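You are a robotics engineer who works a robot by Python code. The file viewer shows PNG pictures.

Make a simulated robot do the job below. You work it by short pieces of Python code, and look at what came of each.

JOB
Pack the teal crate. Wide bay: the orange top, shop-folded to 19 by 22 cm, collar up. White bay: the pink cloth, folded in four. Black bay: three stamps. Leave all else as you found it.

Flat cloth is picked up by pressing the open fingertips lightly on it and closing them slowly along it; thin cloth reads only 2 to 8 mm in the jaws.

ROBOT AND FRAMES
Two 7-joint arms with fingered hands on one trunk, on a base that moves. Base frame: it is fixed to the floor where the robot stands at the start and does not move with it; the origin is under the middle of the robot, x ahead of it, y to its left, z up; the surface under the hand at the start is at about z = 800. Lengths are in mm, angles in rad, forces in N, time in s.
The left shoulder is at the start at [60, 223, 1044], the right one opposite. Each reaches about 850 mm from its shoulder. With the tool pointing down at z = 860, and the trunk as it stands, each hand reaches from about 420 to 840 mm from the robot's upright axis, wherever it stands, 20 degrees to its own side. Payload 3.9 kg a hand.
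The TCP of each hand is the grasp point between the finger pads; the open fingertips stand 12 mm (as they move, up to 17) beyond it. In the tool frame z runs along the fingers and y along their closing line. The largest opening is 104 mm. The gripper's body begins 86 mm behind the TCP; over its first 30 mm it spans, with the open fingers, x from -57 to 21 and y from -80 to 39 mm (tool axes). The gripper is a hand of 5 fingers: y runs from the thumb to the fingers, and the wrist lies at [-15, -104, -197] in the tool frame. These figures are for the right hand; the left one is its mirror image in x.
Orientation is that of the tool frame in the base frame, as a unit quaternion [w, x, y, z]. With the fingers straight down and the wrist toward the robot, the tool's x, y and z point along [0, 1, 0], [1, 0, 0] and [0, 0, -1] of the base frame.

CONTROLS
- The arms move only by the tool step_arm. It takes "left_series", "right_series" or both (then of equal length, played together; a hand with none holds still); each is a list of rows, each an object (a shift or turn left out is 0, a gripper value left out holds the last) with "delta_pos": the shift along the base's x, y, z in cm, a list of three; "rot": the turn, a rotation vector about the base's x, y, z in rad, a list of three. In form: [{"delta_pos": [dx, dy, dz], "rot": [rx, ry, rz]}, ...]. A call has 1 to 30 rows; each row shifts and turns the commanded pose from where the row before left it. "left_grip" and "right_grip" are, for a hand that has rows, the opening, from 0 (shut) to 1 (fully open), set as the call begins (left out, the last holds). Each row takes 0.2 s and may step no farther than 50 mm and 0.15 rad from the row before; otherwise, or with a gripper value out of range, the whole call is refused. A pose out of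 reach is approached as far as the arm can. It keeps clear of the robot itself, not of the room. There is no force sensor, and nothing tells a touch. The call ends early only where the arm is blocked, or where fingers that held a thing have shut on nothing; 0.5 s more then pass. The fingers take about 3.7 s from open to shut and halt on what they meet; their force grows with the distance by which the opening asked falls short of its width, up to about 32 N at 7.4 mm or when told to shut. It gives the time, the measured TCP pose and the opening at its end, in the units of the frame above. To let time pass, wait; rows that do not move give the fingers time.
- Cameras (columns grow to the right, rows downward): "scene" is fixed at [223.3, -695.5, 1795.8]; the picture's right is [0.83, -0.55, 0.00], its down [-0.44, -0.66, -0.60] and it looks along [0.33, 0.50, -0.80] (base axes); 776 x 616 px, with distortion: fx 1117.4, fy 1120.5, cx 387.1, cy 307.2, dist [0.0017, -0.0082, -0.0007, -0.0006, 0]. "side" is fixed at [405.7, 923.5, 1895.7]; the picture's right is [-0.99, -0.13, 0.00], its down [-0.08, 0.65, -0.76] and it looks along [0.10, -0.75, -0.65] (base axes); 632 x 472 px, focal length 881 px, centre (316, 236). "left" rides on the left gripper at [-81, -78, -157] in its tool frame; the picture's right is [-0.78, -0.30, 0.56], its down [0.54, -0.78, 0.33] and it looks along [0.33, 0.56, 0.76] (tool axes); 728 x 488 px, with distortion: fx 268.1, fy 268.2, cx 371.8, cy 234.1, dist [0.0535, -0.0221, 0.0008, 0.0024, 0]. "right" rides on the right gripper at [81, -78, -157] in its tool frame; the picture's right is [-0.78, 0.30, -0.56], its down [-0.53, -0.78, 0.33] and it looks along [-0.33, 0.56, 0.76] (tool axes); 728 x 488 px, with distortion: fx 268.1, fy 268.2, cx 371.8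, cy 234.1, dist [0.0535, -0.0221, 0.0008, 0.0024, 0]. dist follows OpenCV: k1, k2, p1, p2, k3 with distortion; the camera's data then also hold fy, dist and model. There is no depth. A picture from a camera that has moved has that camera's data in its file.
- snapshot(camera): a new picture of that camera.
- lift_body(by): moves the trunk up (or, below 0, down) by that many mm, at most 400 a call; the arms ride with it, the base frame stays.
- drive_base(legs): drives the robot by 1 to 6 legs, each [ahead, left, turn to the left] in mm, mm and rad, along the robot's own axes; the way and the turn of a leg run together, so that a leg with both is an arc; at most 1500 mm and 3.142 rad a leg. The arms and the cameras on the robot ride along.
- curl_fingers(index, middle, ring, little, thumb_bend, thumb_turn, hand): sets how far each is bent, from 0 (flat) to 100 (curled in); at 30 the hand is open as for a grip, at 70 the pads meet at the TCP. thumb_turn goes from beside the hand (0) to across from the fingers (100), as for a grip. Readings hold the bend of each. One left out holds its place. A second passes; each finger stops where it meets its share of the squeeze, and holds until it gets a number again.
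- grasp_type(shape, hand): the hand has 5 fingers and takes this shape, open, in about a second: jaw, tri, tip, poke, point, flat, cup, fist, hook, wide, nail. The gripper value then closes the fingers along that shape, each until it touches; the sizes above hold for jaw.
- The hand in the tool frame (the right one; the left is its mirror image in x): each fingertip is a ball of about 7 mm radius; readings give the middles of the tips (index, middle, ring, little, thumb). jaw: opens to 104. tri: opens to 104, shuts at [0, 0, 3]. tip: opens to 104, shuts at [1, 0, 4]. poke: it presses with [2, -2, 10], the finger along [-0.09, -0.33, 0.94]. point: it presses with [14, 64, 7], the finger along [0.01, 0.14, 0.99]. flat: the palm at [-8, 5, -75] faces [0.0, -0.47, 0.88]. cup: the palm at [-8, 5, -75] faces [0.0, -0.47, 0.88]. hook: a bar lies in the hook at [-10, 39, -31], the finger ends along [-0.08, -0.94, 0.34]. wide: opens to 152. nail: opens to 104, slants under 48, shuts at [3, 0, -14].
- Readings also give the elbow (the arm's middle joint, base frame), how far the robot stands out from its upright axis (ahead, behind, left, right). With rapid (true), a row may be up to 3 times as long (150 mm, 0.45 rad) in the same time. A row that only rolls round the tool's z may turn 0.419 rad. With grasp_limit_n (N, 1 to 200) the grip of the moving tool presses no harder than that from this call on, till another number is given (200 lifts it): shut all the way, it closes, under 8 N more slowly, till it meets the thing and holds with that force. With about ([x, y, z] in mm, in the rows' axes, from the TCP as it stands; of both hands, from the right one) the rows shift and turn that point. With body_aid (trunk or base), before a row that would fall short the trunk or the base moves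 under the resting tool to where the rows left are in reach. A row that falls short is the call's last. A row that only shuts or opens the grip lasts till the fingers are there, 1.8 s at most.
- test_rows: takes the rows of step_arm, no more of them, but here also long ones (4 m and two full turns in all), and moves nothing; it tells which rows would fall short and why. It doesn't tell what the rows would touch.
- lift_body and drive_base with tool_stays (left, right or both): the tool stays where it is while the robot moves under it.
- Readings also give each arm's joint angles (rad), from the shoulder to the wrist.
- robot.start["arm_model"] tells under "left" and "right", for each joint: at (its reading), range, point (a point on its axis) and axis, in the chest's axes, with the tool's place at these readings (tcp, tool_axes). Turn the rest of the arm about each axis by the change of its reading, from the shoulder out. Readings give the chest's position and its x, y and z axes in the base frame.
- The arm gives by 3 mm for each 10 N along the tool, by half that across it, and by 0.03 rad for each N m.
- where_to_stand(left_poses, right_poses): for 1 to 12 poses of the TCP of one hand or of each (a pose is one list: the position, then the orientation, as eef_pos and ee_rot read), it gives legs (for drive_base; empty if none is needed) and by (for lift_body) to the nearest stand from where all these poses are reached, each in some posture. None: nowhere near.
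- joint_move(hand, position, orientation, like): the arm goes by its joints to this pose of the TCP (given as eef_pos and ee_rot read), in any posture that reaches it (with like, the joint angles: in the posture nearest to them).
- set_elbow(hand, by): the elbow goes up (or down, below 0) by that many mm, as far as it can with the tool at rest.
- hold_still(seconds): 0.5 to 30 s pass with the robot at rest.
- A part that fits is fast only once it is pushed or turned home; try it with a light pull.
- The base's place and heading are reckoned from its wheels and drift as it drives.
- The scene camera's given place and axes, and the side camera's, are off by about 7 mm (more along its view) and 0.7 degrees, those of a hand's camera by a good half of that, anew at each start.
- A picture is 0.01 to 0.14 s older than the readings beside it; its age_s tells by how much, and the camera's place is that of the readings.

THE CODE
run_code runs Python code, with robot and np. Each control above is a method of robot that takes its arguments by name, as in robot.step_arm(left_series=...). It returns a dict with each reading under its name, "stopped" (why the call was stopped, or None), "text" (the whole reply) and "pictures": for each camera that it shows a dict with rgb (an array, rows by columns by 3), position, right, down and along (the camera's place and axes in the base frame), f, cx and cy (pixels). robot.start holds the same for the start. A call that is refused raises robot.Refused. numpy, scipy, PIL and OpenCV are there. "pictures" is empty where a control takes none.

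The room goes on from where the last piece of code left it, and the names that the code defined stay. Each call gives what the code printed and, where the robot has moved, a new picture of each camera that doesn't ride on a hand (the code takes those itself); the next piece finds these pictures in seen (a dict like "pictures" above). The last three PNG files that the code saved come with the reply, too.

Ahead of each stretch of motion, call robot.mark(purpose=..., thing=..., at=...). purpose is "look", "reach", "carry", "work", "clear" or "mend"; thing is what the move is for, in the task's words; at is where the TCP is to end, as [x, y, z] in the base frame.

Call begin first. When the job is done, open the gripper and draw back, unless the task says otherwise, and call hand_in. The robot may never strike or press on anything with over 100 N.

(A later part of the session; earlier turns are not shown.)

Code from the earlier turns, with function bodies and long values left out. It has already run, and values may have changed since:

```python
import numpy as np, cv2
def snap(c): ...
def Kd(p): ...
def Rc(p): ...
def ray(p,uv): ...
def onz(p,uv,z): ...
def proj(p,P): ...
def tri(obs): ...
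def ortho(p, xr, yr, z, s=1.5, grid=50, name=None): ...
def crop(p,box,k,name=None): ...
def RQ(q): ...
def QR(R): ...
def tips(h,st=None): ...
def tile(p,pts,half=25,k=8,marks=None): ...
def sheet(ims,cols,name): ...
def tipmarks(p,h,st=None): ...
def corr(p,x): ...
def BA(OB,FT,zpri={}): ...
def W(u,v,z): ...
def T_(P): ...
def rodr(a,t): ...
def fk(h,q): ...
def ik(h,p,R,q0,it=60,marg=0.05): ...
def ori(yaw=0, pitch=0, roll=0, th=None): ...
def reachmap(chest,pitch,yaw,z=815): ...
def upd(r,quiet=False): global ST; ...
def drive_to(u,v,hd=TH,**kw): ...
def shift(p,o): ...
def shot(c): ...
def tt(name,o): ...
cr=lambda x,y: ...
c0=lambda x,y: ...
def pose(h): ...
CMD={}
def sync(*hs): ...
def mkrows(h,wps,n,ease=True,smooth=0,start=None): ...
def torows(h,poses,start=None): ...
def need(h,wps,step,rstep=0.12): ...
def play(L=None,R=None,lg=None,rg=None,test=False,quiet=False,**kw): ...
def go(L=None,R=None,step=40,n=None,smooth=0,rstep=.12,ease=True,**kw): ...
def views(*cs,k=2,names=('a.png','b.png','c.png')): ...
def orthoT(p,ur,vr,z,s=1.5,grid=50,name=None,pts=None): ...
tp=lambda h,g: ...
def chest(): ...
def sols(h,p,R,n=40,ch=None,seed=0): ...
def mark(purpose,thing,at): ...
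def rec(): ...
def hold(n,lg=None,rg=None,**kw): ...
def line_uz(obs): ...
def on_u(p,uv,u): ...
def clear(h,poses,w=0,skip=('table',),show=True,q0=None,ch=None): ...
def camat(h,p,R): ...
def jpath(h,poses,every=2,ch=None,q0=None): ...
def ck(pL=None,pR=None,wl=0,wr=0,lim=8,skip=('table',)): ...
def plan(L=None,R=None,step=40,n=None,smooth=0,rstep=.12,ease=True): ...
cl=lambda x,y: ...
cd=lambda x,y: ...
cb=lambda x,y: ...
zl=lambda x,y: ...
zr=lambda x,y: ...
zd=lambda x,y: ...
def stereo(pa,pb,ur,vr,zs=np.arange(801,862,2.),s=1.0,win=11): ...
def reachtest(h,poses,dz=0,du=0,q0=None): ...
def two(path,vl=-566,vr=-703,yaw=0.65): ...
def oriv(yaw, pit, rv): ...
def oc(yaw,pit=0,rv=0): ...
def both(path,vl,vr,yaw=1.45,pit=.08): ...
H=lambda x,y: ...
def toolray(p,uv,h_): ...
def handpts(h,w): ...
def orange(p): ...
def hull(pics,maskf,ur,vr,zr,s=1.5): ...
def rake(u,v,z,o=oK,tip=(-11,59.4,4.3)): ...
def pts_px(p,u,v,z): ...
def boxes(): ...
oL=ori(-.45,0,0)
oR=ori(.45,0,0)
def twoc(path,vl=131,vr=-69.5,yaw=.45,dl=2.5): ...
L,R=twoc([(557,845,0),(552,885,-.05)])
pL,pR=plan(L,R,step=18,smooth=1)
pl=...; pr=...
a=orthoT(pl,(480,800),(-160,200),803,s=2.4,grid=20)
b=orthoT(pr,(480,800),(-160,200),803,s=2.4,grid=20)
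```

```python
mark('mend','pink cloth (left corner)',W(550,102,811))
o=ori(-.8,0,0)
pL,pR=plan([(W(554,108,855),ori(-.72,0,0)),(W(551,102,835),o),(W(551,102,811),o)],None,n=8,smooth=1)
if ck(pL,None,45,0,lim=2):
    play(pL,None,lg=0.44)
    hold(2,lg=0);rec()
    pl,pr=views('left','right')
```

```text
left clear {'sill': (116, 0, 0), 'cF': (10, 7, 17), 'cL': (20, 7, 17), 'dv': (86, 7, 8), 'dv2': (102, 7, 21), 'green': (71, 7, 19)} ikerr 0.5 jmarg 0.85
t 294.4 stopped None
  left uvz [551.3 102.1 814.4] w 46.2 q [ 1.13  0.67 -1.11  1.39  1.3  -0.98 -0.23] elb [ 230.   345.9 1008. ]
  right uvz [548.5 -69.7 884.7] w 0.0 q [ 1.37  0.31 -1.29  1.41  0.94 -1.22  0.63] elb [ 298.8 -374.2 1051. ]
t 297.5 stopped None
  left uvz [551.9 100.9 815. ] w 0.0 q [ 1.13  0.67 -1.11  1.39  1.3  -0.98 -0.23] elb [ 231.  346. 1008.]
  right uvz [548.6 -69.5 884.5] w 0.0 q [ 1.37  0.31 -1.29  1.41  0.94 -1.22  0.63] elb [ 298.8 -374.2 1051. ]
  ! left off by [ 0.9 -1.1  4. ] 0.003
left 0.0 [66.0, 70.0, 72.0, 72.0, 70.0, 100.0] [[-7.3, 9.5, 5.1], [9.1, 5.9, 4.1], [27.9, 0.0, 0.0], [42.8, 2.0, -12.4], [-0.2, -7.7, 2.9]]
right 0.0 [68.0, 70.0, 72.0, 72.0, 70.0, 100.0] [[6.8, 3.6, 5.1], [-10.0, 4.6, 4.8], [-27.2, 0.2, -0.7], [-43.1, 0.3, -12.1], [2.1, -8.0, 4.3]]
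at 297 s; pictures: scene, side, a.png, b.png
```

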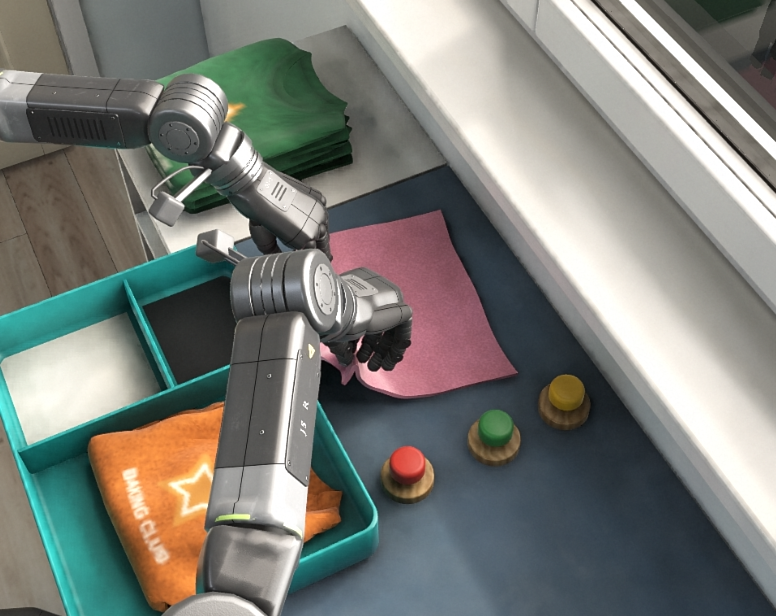

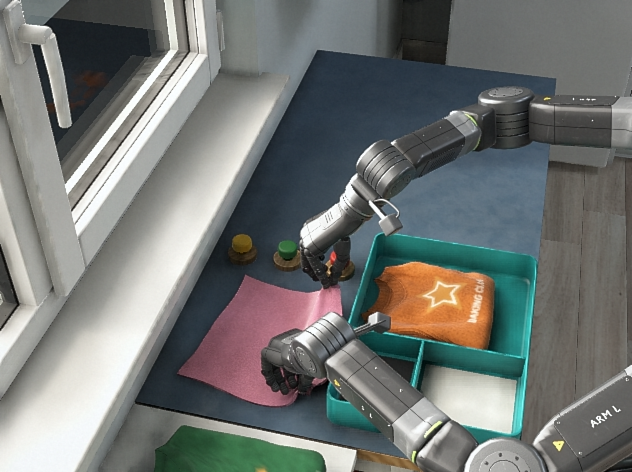

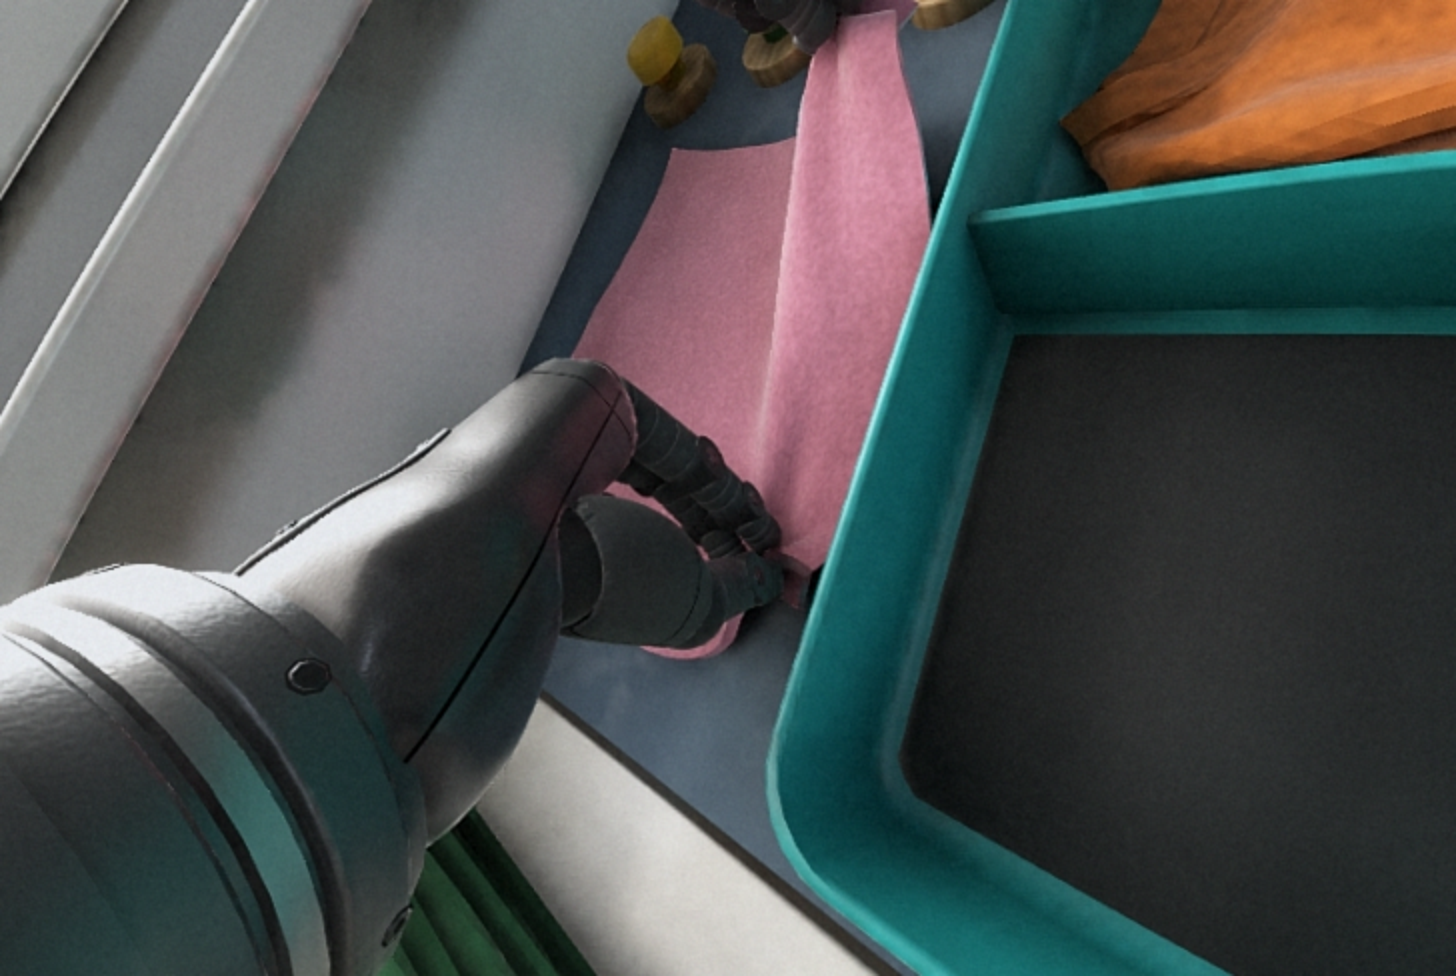

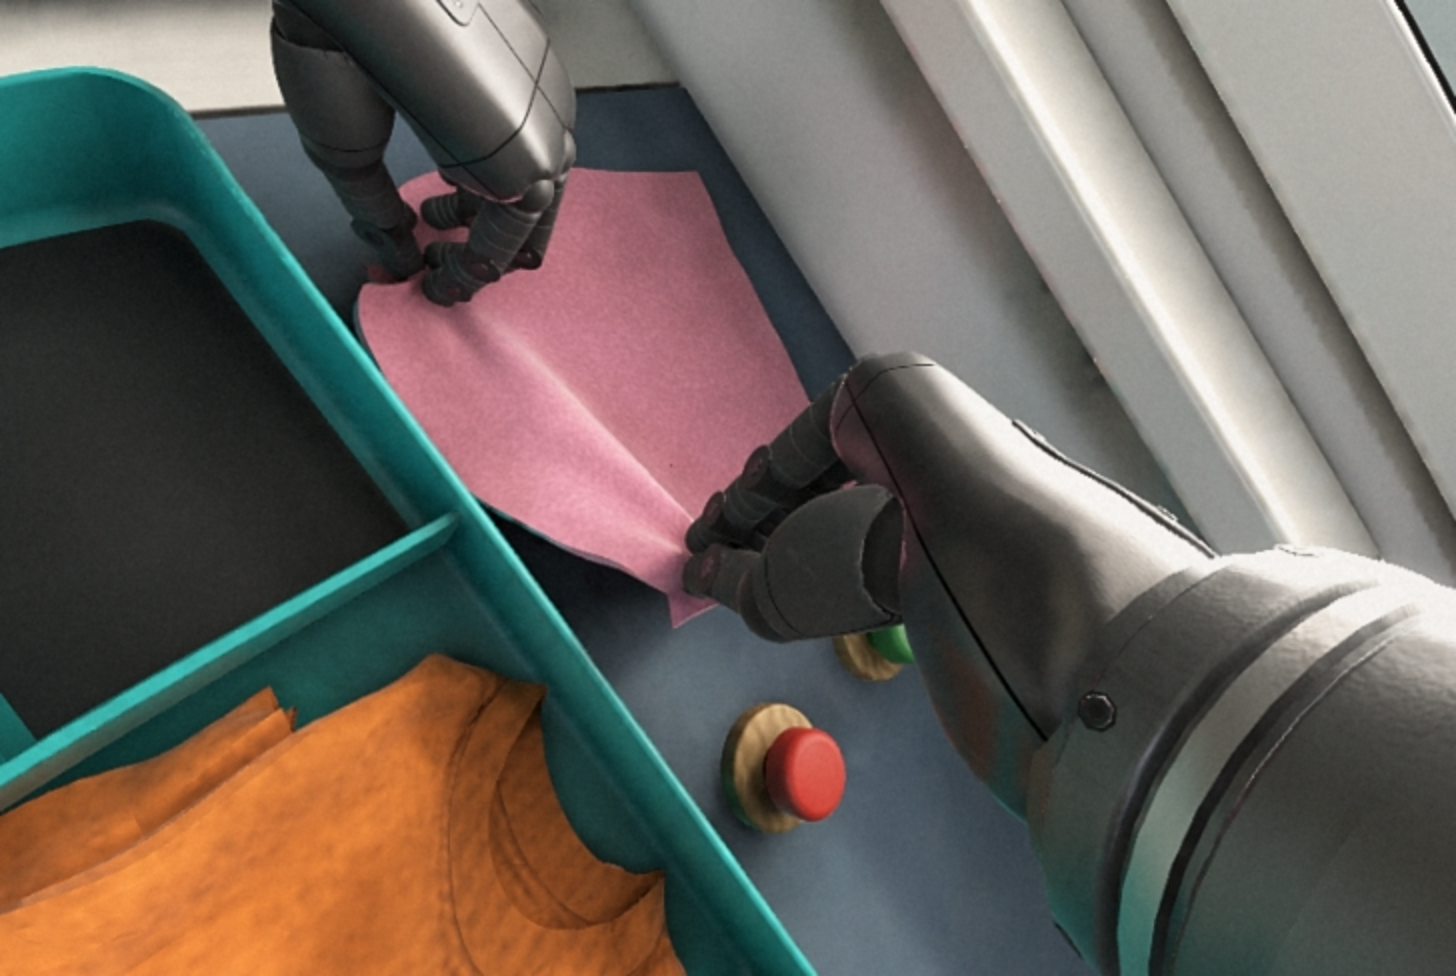

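```python
mark('work','pink cloth (first fold)',W(650,-69,825))
pL,pR=plan([(W(551,108,850),ori(-.8,0,0)),(W(549,114,886),ori(-.75,-.03,0)),(W(535,114,918),ori(-.7,-.05,0))],
           [(W(549,-69.5,885),ori(.45,-.05,0)),(W(545,-69.5,890),ori(.45,-.05,0)),(W(533,-69.5,918),ori(.45,-.05,0))],n=8,smooth=1)
# keep the right hand waiting until the left is level
pR=[CMD['right']]*4+mkrows('right',[(W(533,-69.5,918),ori(.45,-.05,0))],4)
print([round(np.linalg.norm(a[0]-b[0])) for a,b in zip(pL,pR)])
if ck(pL,pR,0,0,lim=3):
    play(pL,pR)
    pl,pr=views('left','right')
    ps=shot('scene');pd=shot('side')
    a=orthoT(ps,(480,800),(-160,200),803,s=2.4,grid=20);b=orthoT(pd,(480,800),(-160,200),803,s=2.4,grid=20);sheet([a,b],2,'c.png')
```

```text
[185, 182, 181, 181, 183, 183, 184, 184]
left clear {'cF': (21, 0, 17), 'cL': (27, 0, 18), 'dv': (89, 0, 8), 'dv2': (111, 0, 21), 'green': (77, 0, 19)} ikerr 0.3 jmarg 0.79
right clear {'cF': (39, 3, 16), 'dv': (76, 3, 12)} ikerr 0.2 jmarg 0.71
t 299.5 stopped None
  left uvz [535.6 114.7 917.5] w 0.0 q [ 1.3   0.74 -1.09  1.54  1.31 -1.21  0.  ] elb [ 234.7  364.7 1056. ]
  right uvz [533.  -70.  917.5] w 0.0 q [ 1.41  0.34 -1.26  1.5   0.97 -1.3   0.66] elb [ 299.8 -382.1 1065. ]
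at 300 s; pictures: scene, side, a.png, b.png, c.png
```

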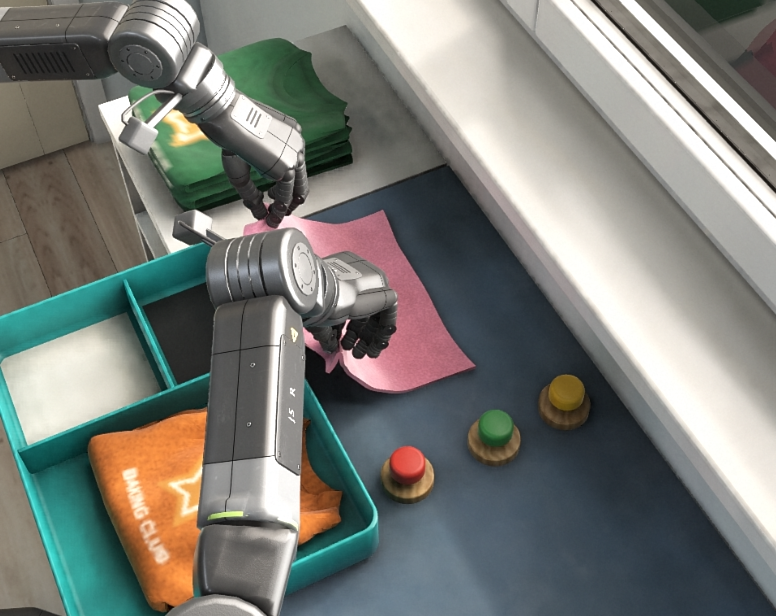

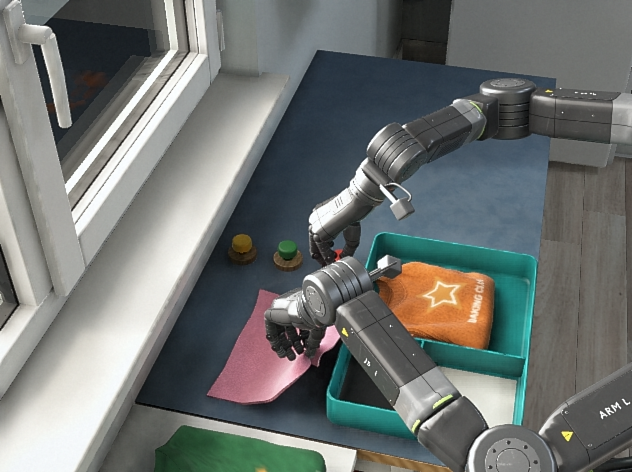

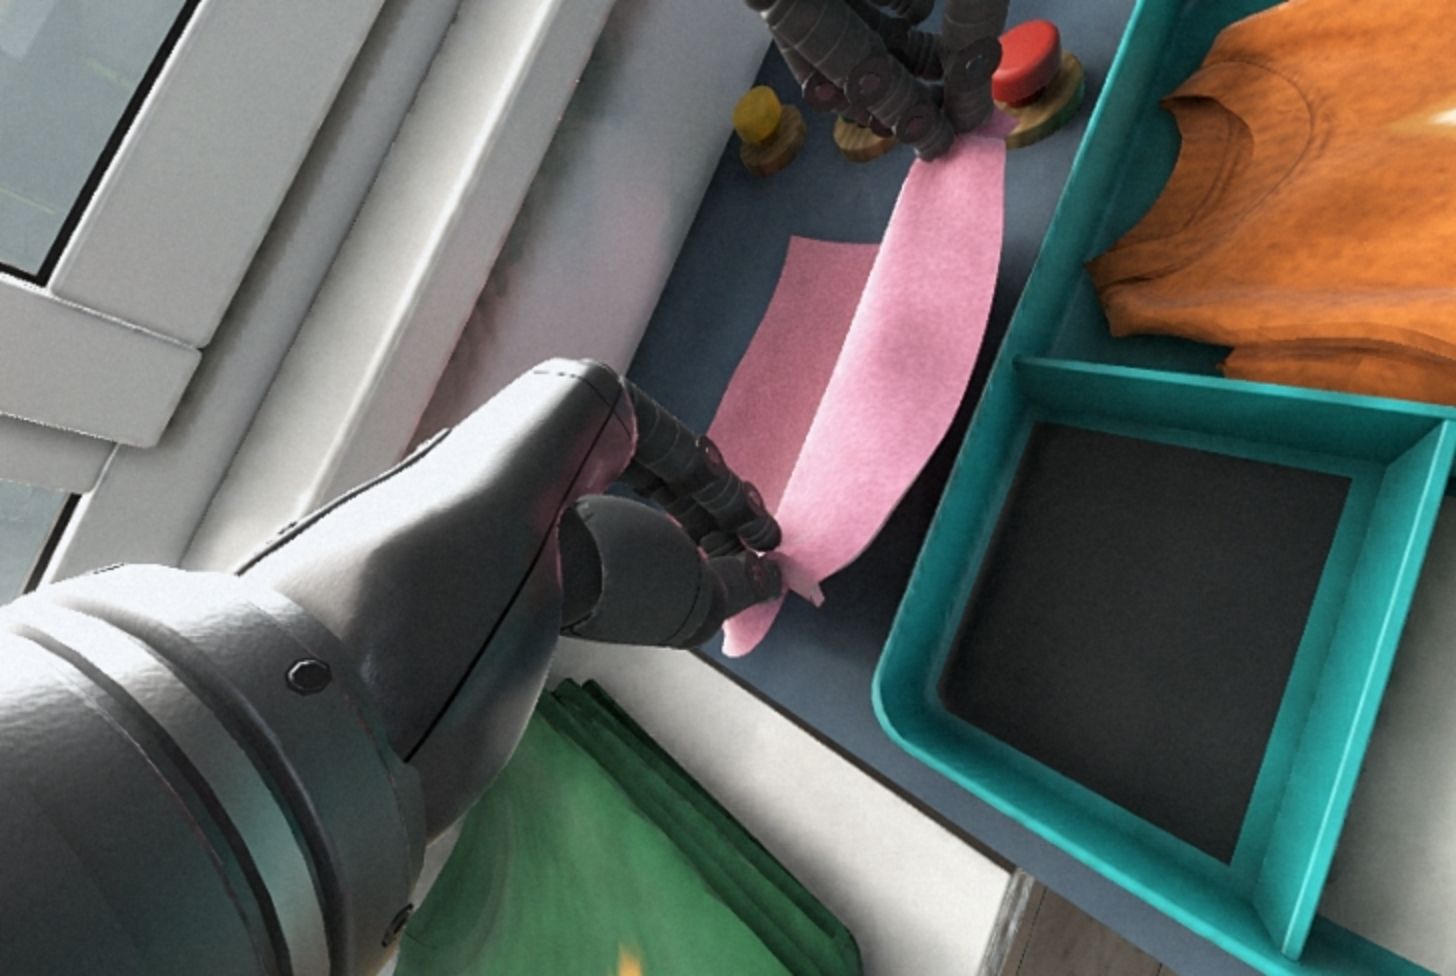

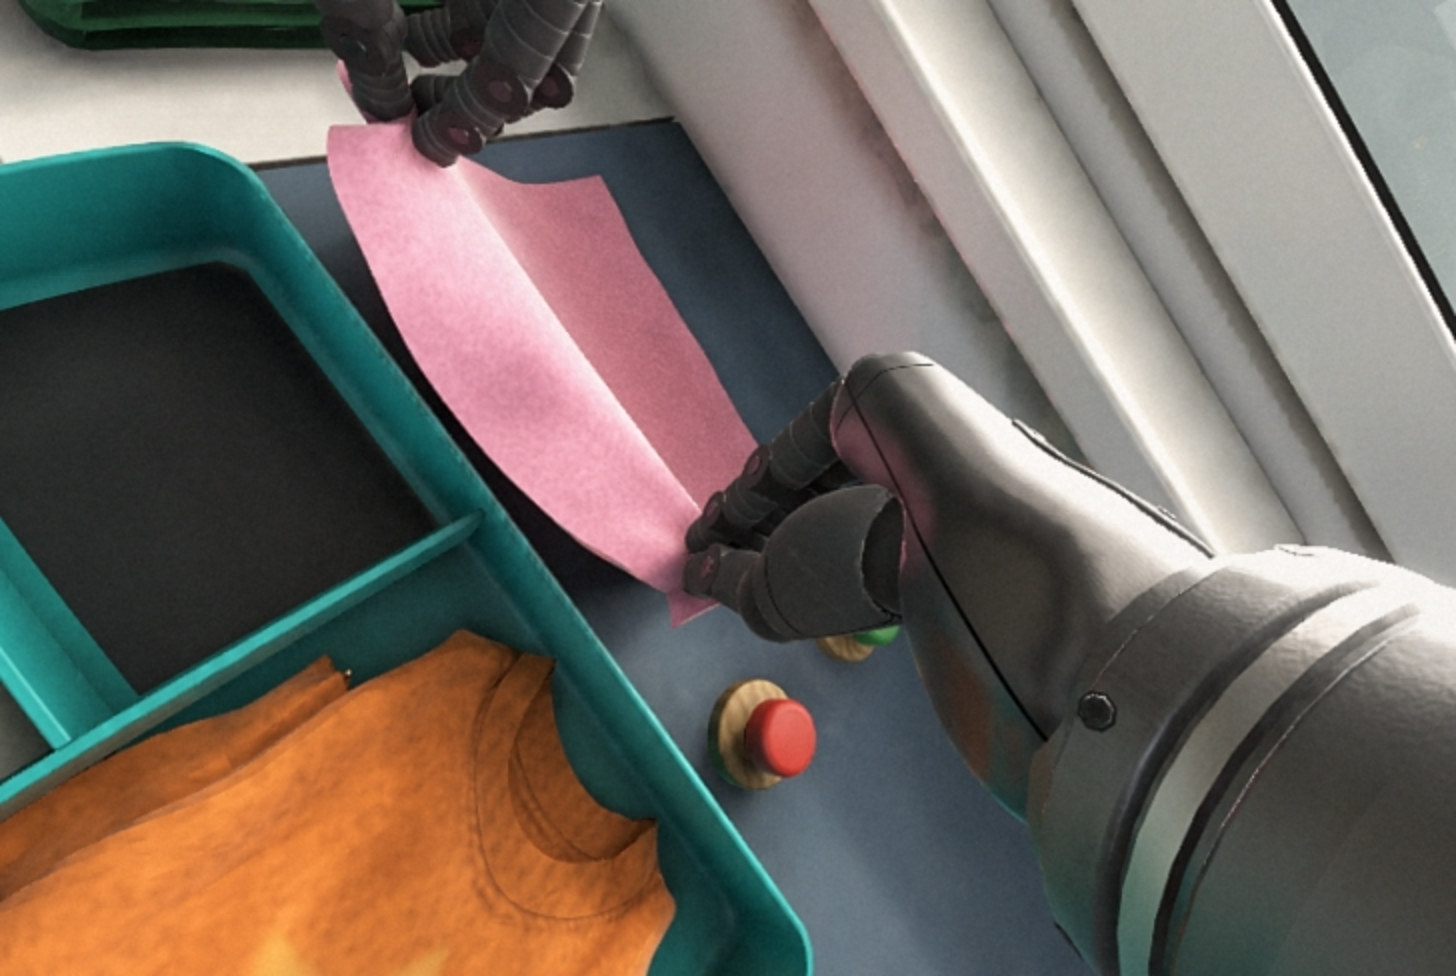

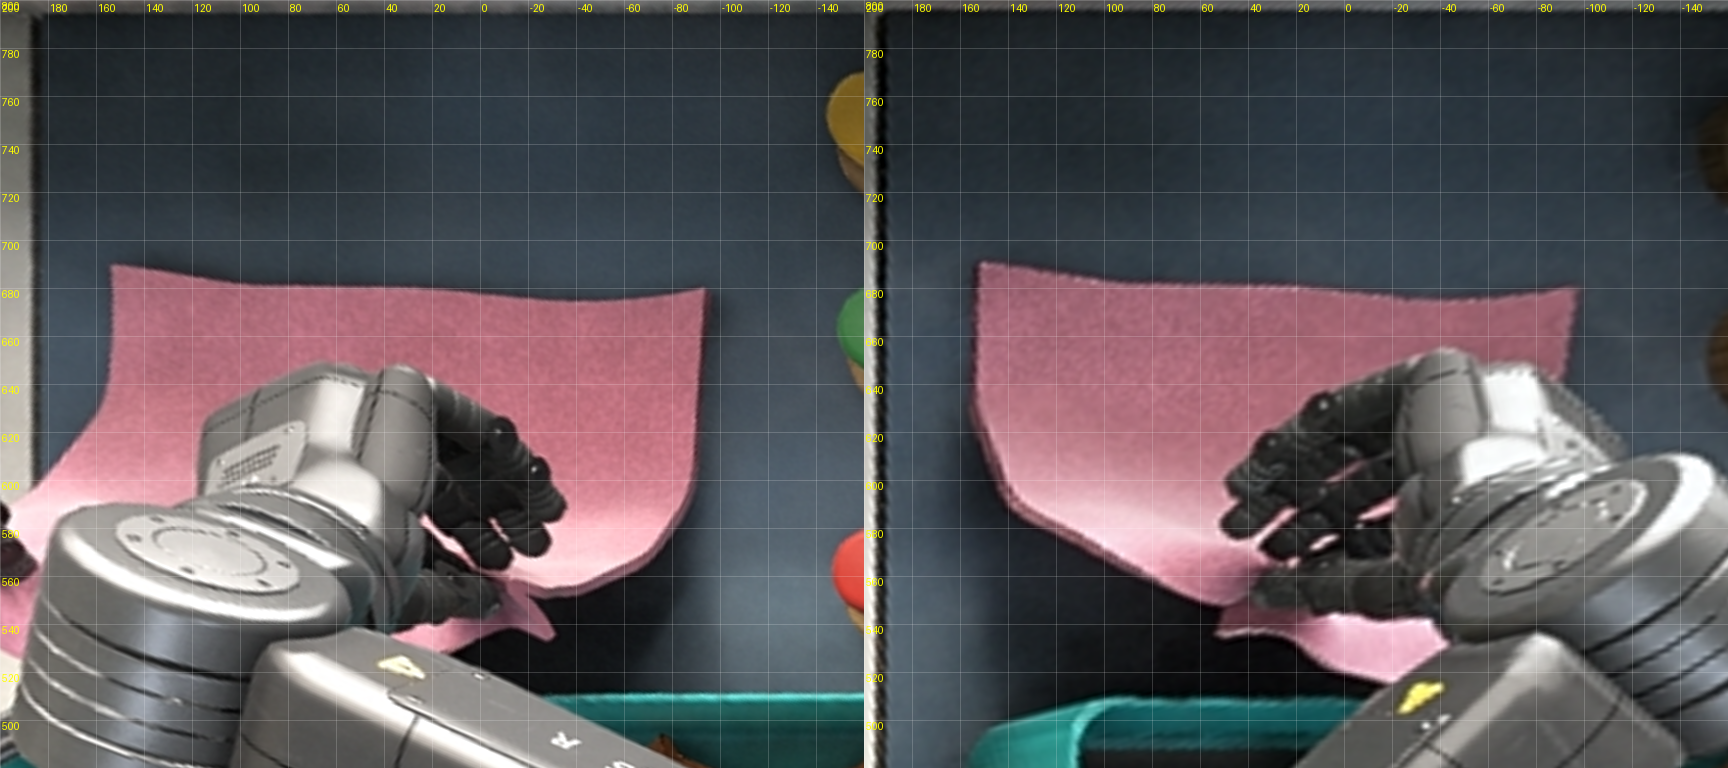

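```python
path=[(536,884,-.05),(552,873,-.05),(590,863,-.05),(620,842,-.02),(636,826,0)]
L=[(W(u+3,116,z),ori(-.7+.15*i/4,p,0)) for i,(u,z,p) in enumerate(path)];R=[(W(u-1,-68,z),ori(.45,p,0)) for u,z,p in path]
pL,pR=plan(L,R,step=18,smooth=1)
print(len(pL))
if ck(pL,pR,0,0,lim=3):
    play(pL,pR)
    pl,pr=views('left','right')
    a=orthoT(pl,(500,740),(-140,200),806,s=2.4,grid=20);b=orthoT(pr,(500,740),(-140,200),806,s=2.4,grid=20);sheet([a,b],2,'c.png')
```

```text
10
left clear {'sill': (46, 9, 1), 'wall': (88, 9, 1), 'cF': (36, 2, 16), 'cL': (45, 2, 16), 'dv': (112, 2, 11), 'green': (73, 9, 3)} ikerr 0.4 jmarg 0.82
right clear {'sill': (52, 9, 1), 'wall': (95, 9, 1), 'cF': (32, 2, 16), 'dv': (69, 2, 12)} ikerr 0.4 jmarg 0.53
t 302.3 stopped None
  left uvz [638.7 115.8 826.8] w 0.0 q [ 1.25  0.47 -1.09  0.98  1.22 -0.97 -0.16] elb [ 272.6  288.9 1025. ]
  right uvz [634.7 -69.2 825.6] w 0.0 q [ 1.32  0.12 -1.26  0.88  0.96 -0.95  0.32] elb [ 304. -312. 1034.]
at 302 s; pictures: scene, side, a.png, b.png, c.png
```

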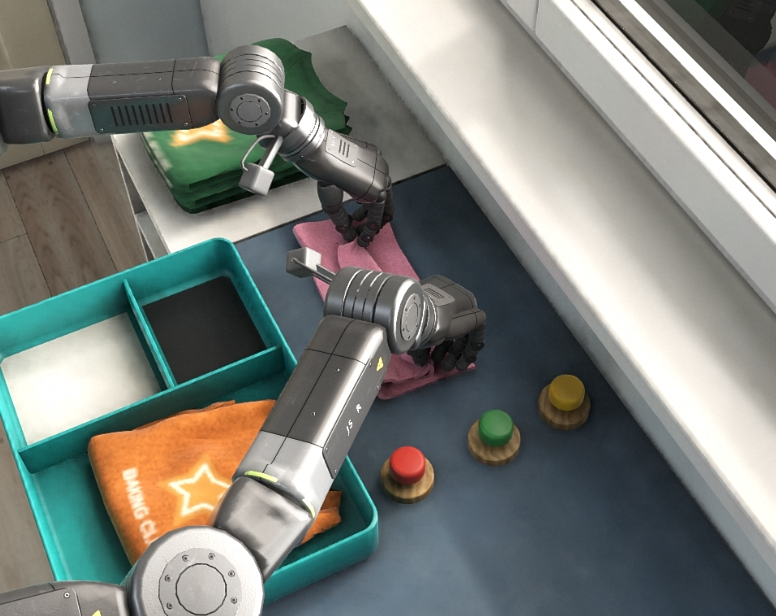

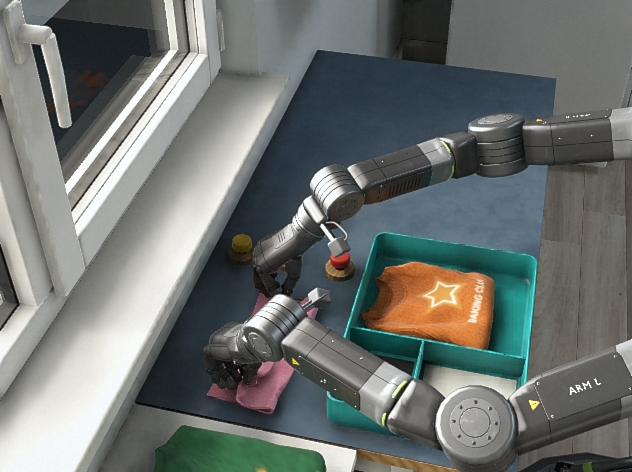

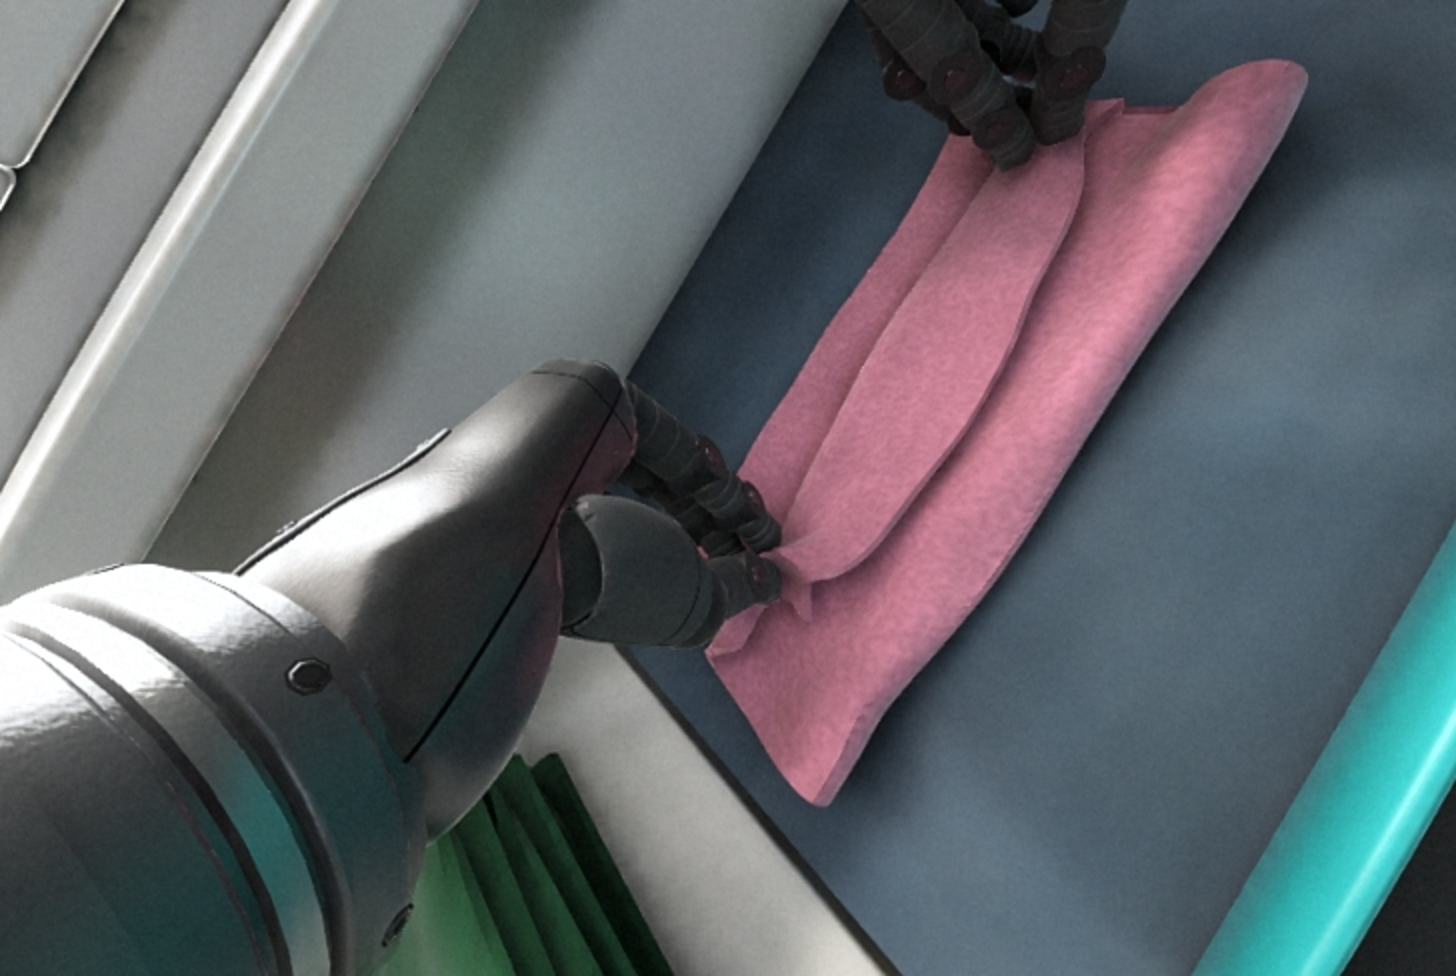

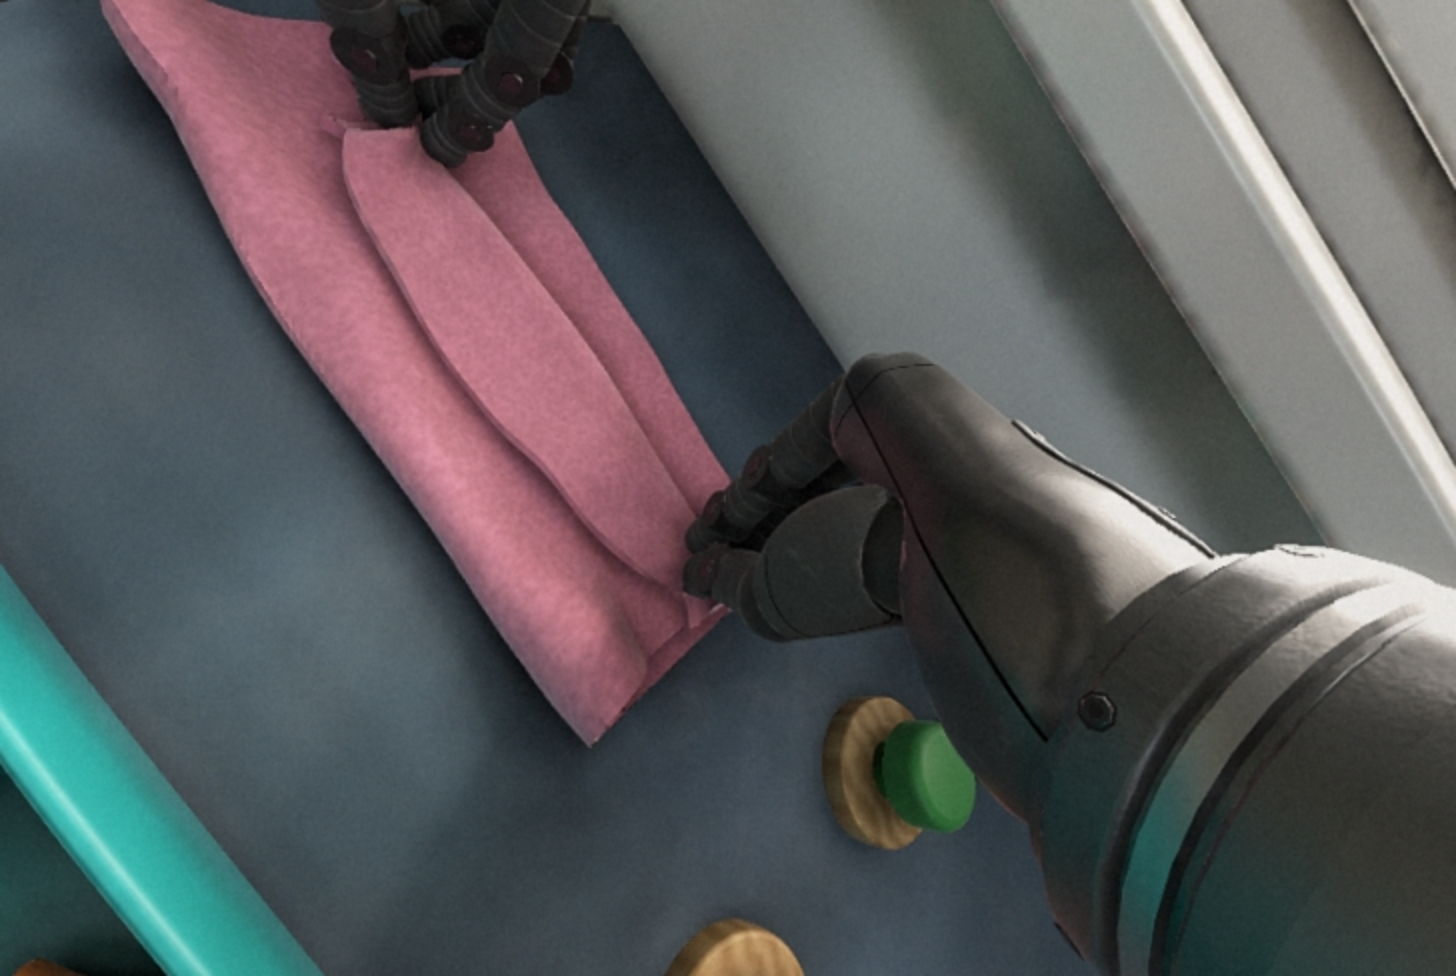

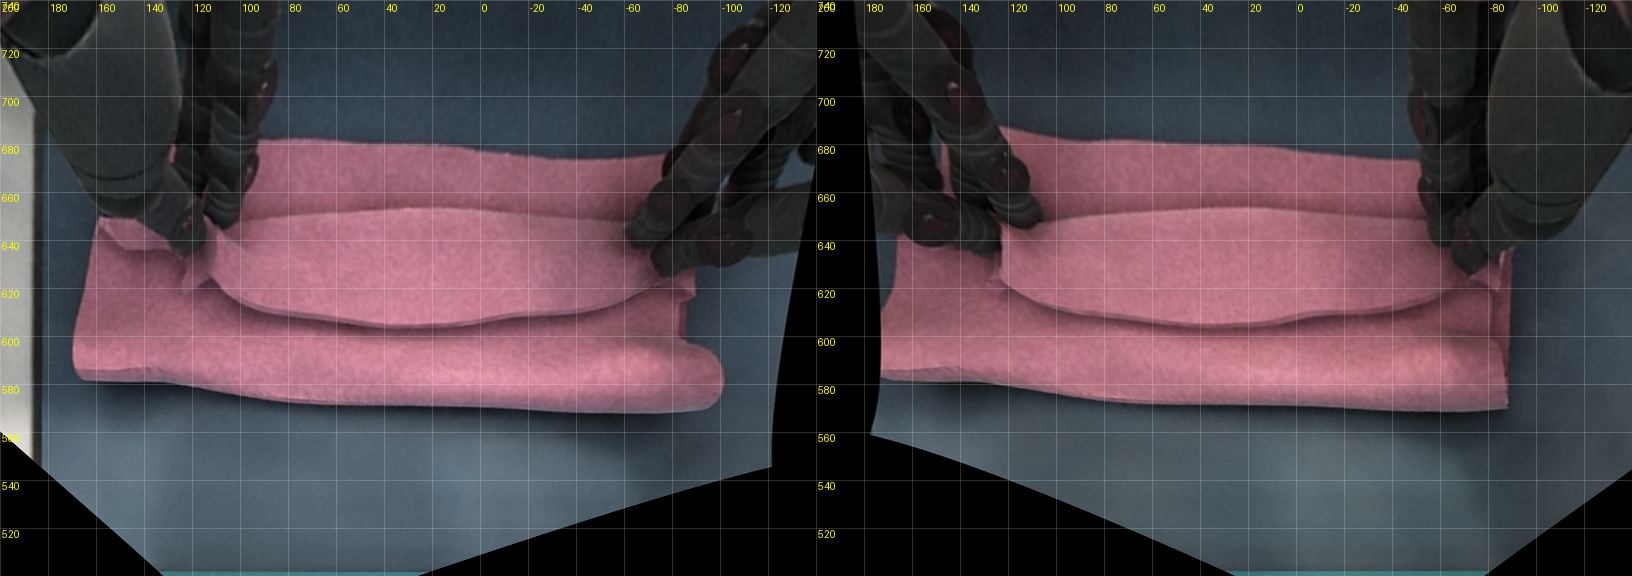

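```python
pL,pR=plan([(W(630,111,836),ori(-.55,-.03,0)),(W(624,109,828),ori(-.55,-.05,0))],[(W(627,-72,836),ori(.45,-.03,0)),(W(622,-74,828),ori(.45,-.05,0))],n=5,smooth=0)
if ck(pL,pR,0,0,lim=3):
    play(pL,pR)
    mark('clear','pink cloth',W(622,-74,870))
    hold(1,lg=0.25,rg=0.25)
    pl,pr=views('left','right')
    a=orthoT(pl,(500,740),(-140,200),806,s=2.4,grid=20);b=orthoT(pr,(500,740),(-140,200),806,s=2.4,grid=20);sheet([a,b],2,'c.png')
```

```text
left clear {'sill': (46, 0, 1), 'wall': (90, 0, 1), 'cF': (82, 4, 18), 'cL': (84, 4, 18), 'green': (74, 0, 3)} ikerr 0.1 jmarg 0.87
right clear {'sill': (53, 0, 1), 'wall': (97, 0, 1), 'cF': (78, 4, 18), 'dv': (112, 0, 21)} ikerr 0.1 jmarg 0.52
t 303.5 stopped None
  left uvz [624.5 108.6 827.4] w 0.0 q [ 1.25  0.48 -1.11  1.05  1.18 -1.03 -0.09] elb [ 272.1  292.8 1025. ]
  right uvz [622.7 -74.7 827.3] w 0.0 q [ 1.34  0.15 -1.29  0.94  1.   -1.    0.35] elb [ 305.1 -320.9 1038. ]
t 304.9 stopped None
  left uvz [624.3 109.3 828.1] w 28.0 q [ 1.25  0.49 -1.11  1.06  1.18 -1.03 -0.09] elb [ 272.1  292.8 1025. ]
  right uvz [622.4 -74.5 827.1] w 25.5 q [ 1.34  0.15 -1.29  0.94  1.   -1.    0.35] elb [ 305.1 -320.9 1038. ]
at 305 s; pictures: scene, side, a.png, b.png, c.png
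```

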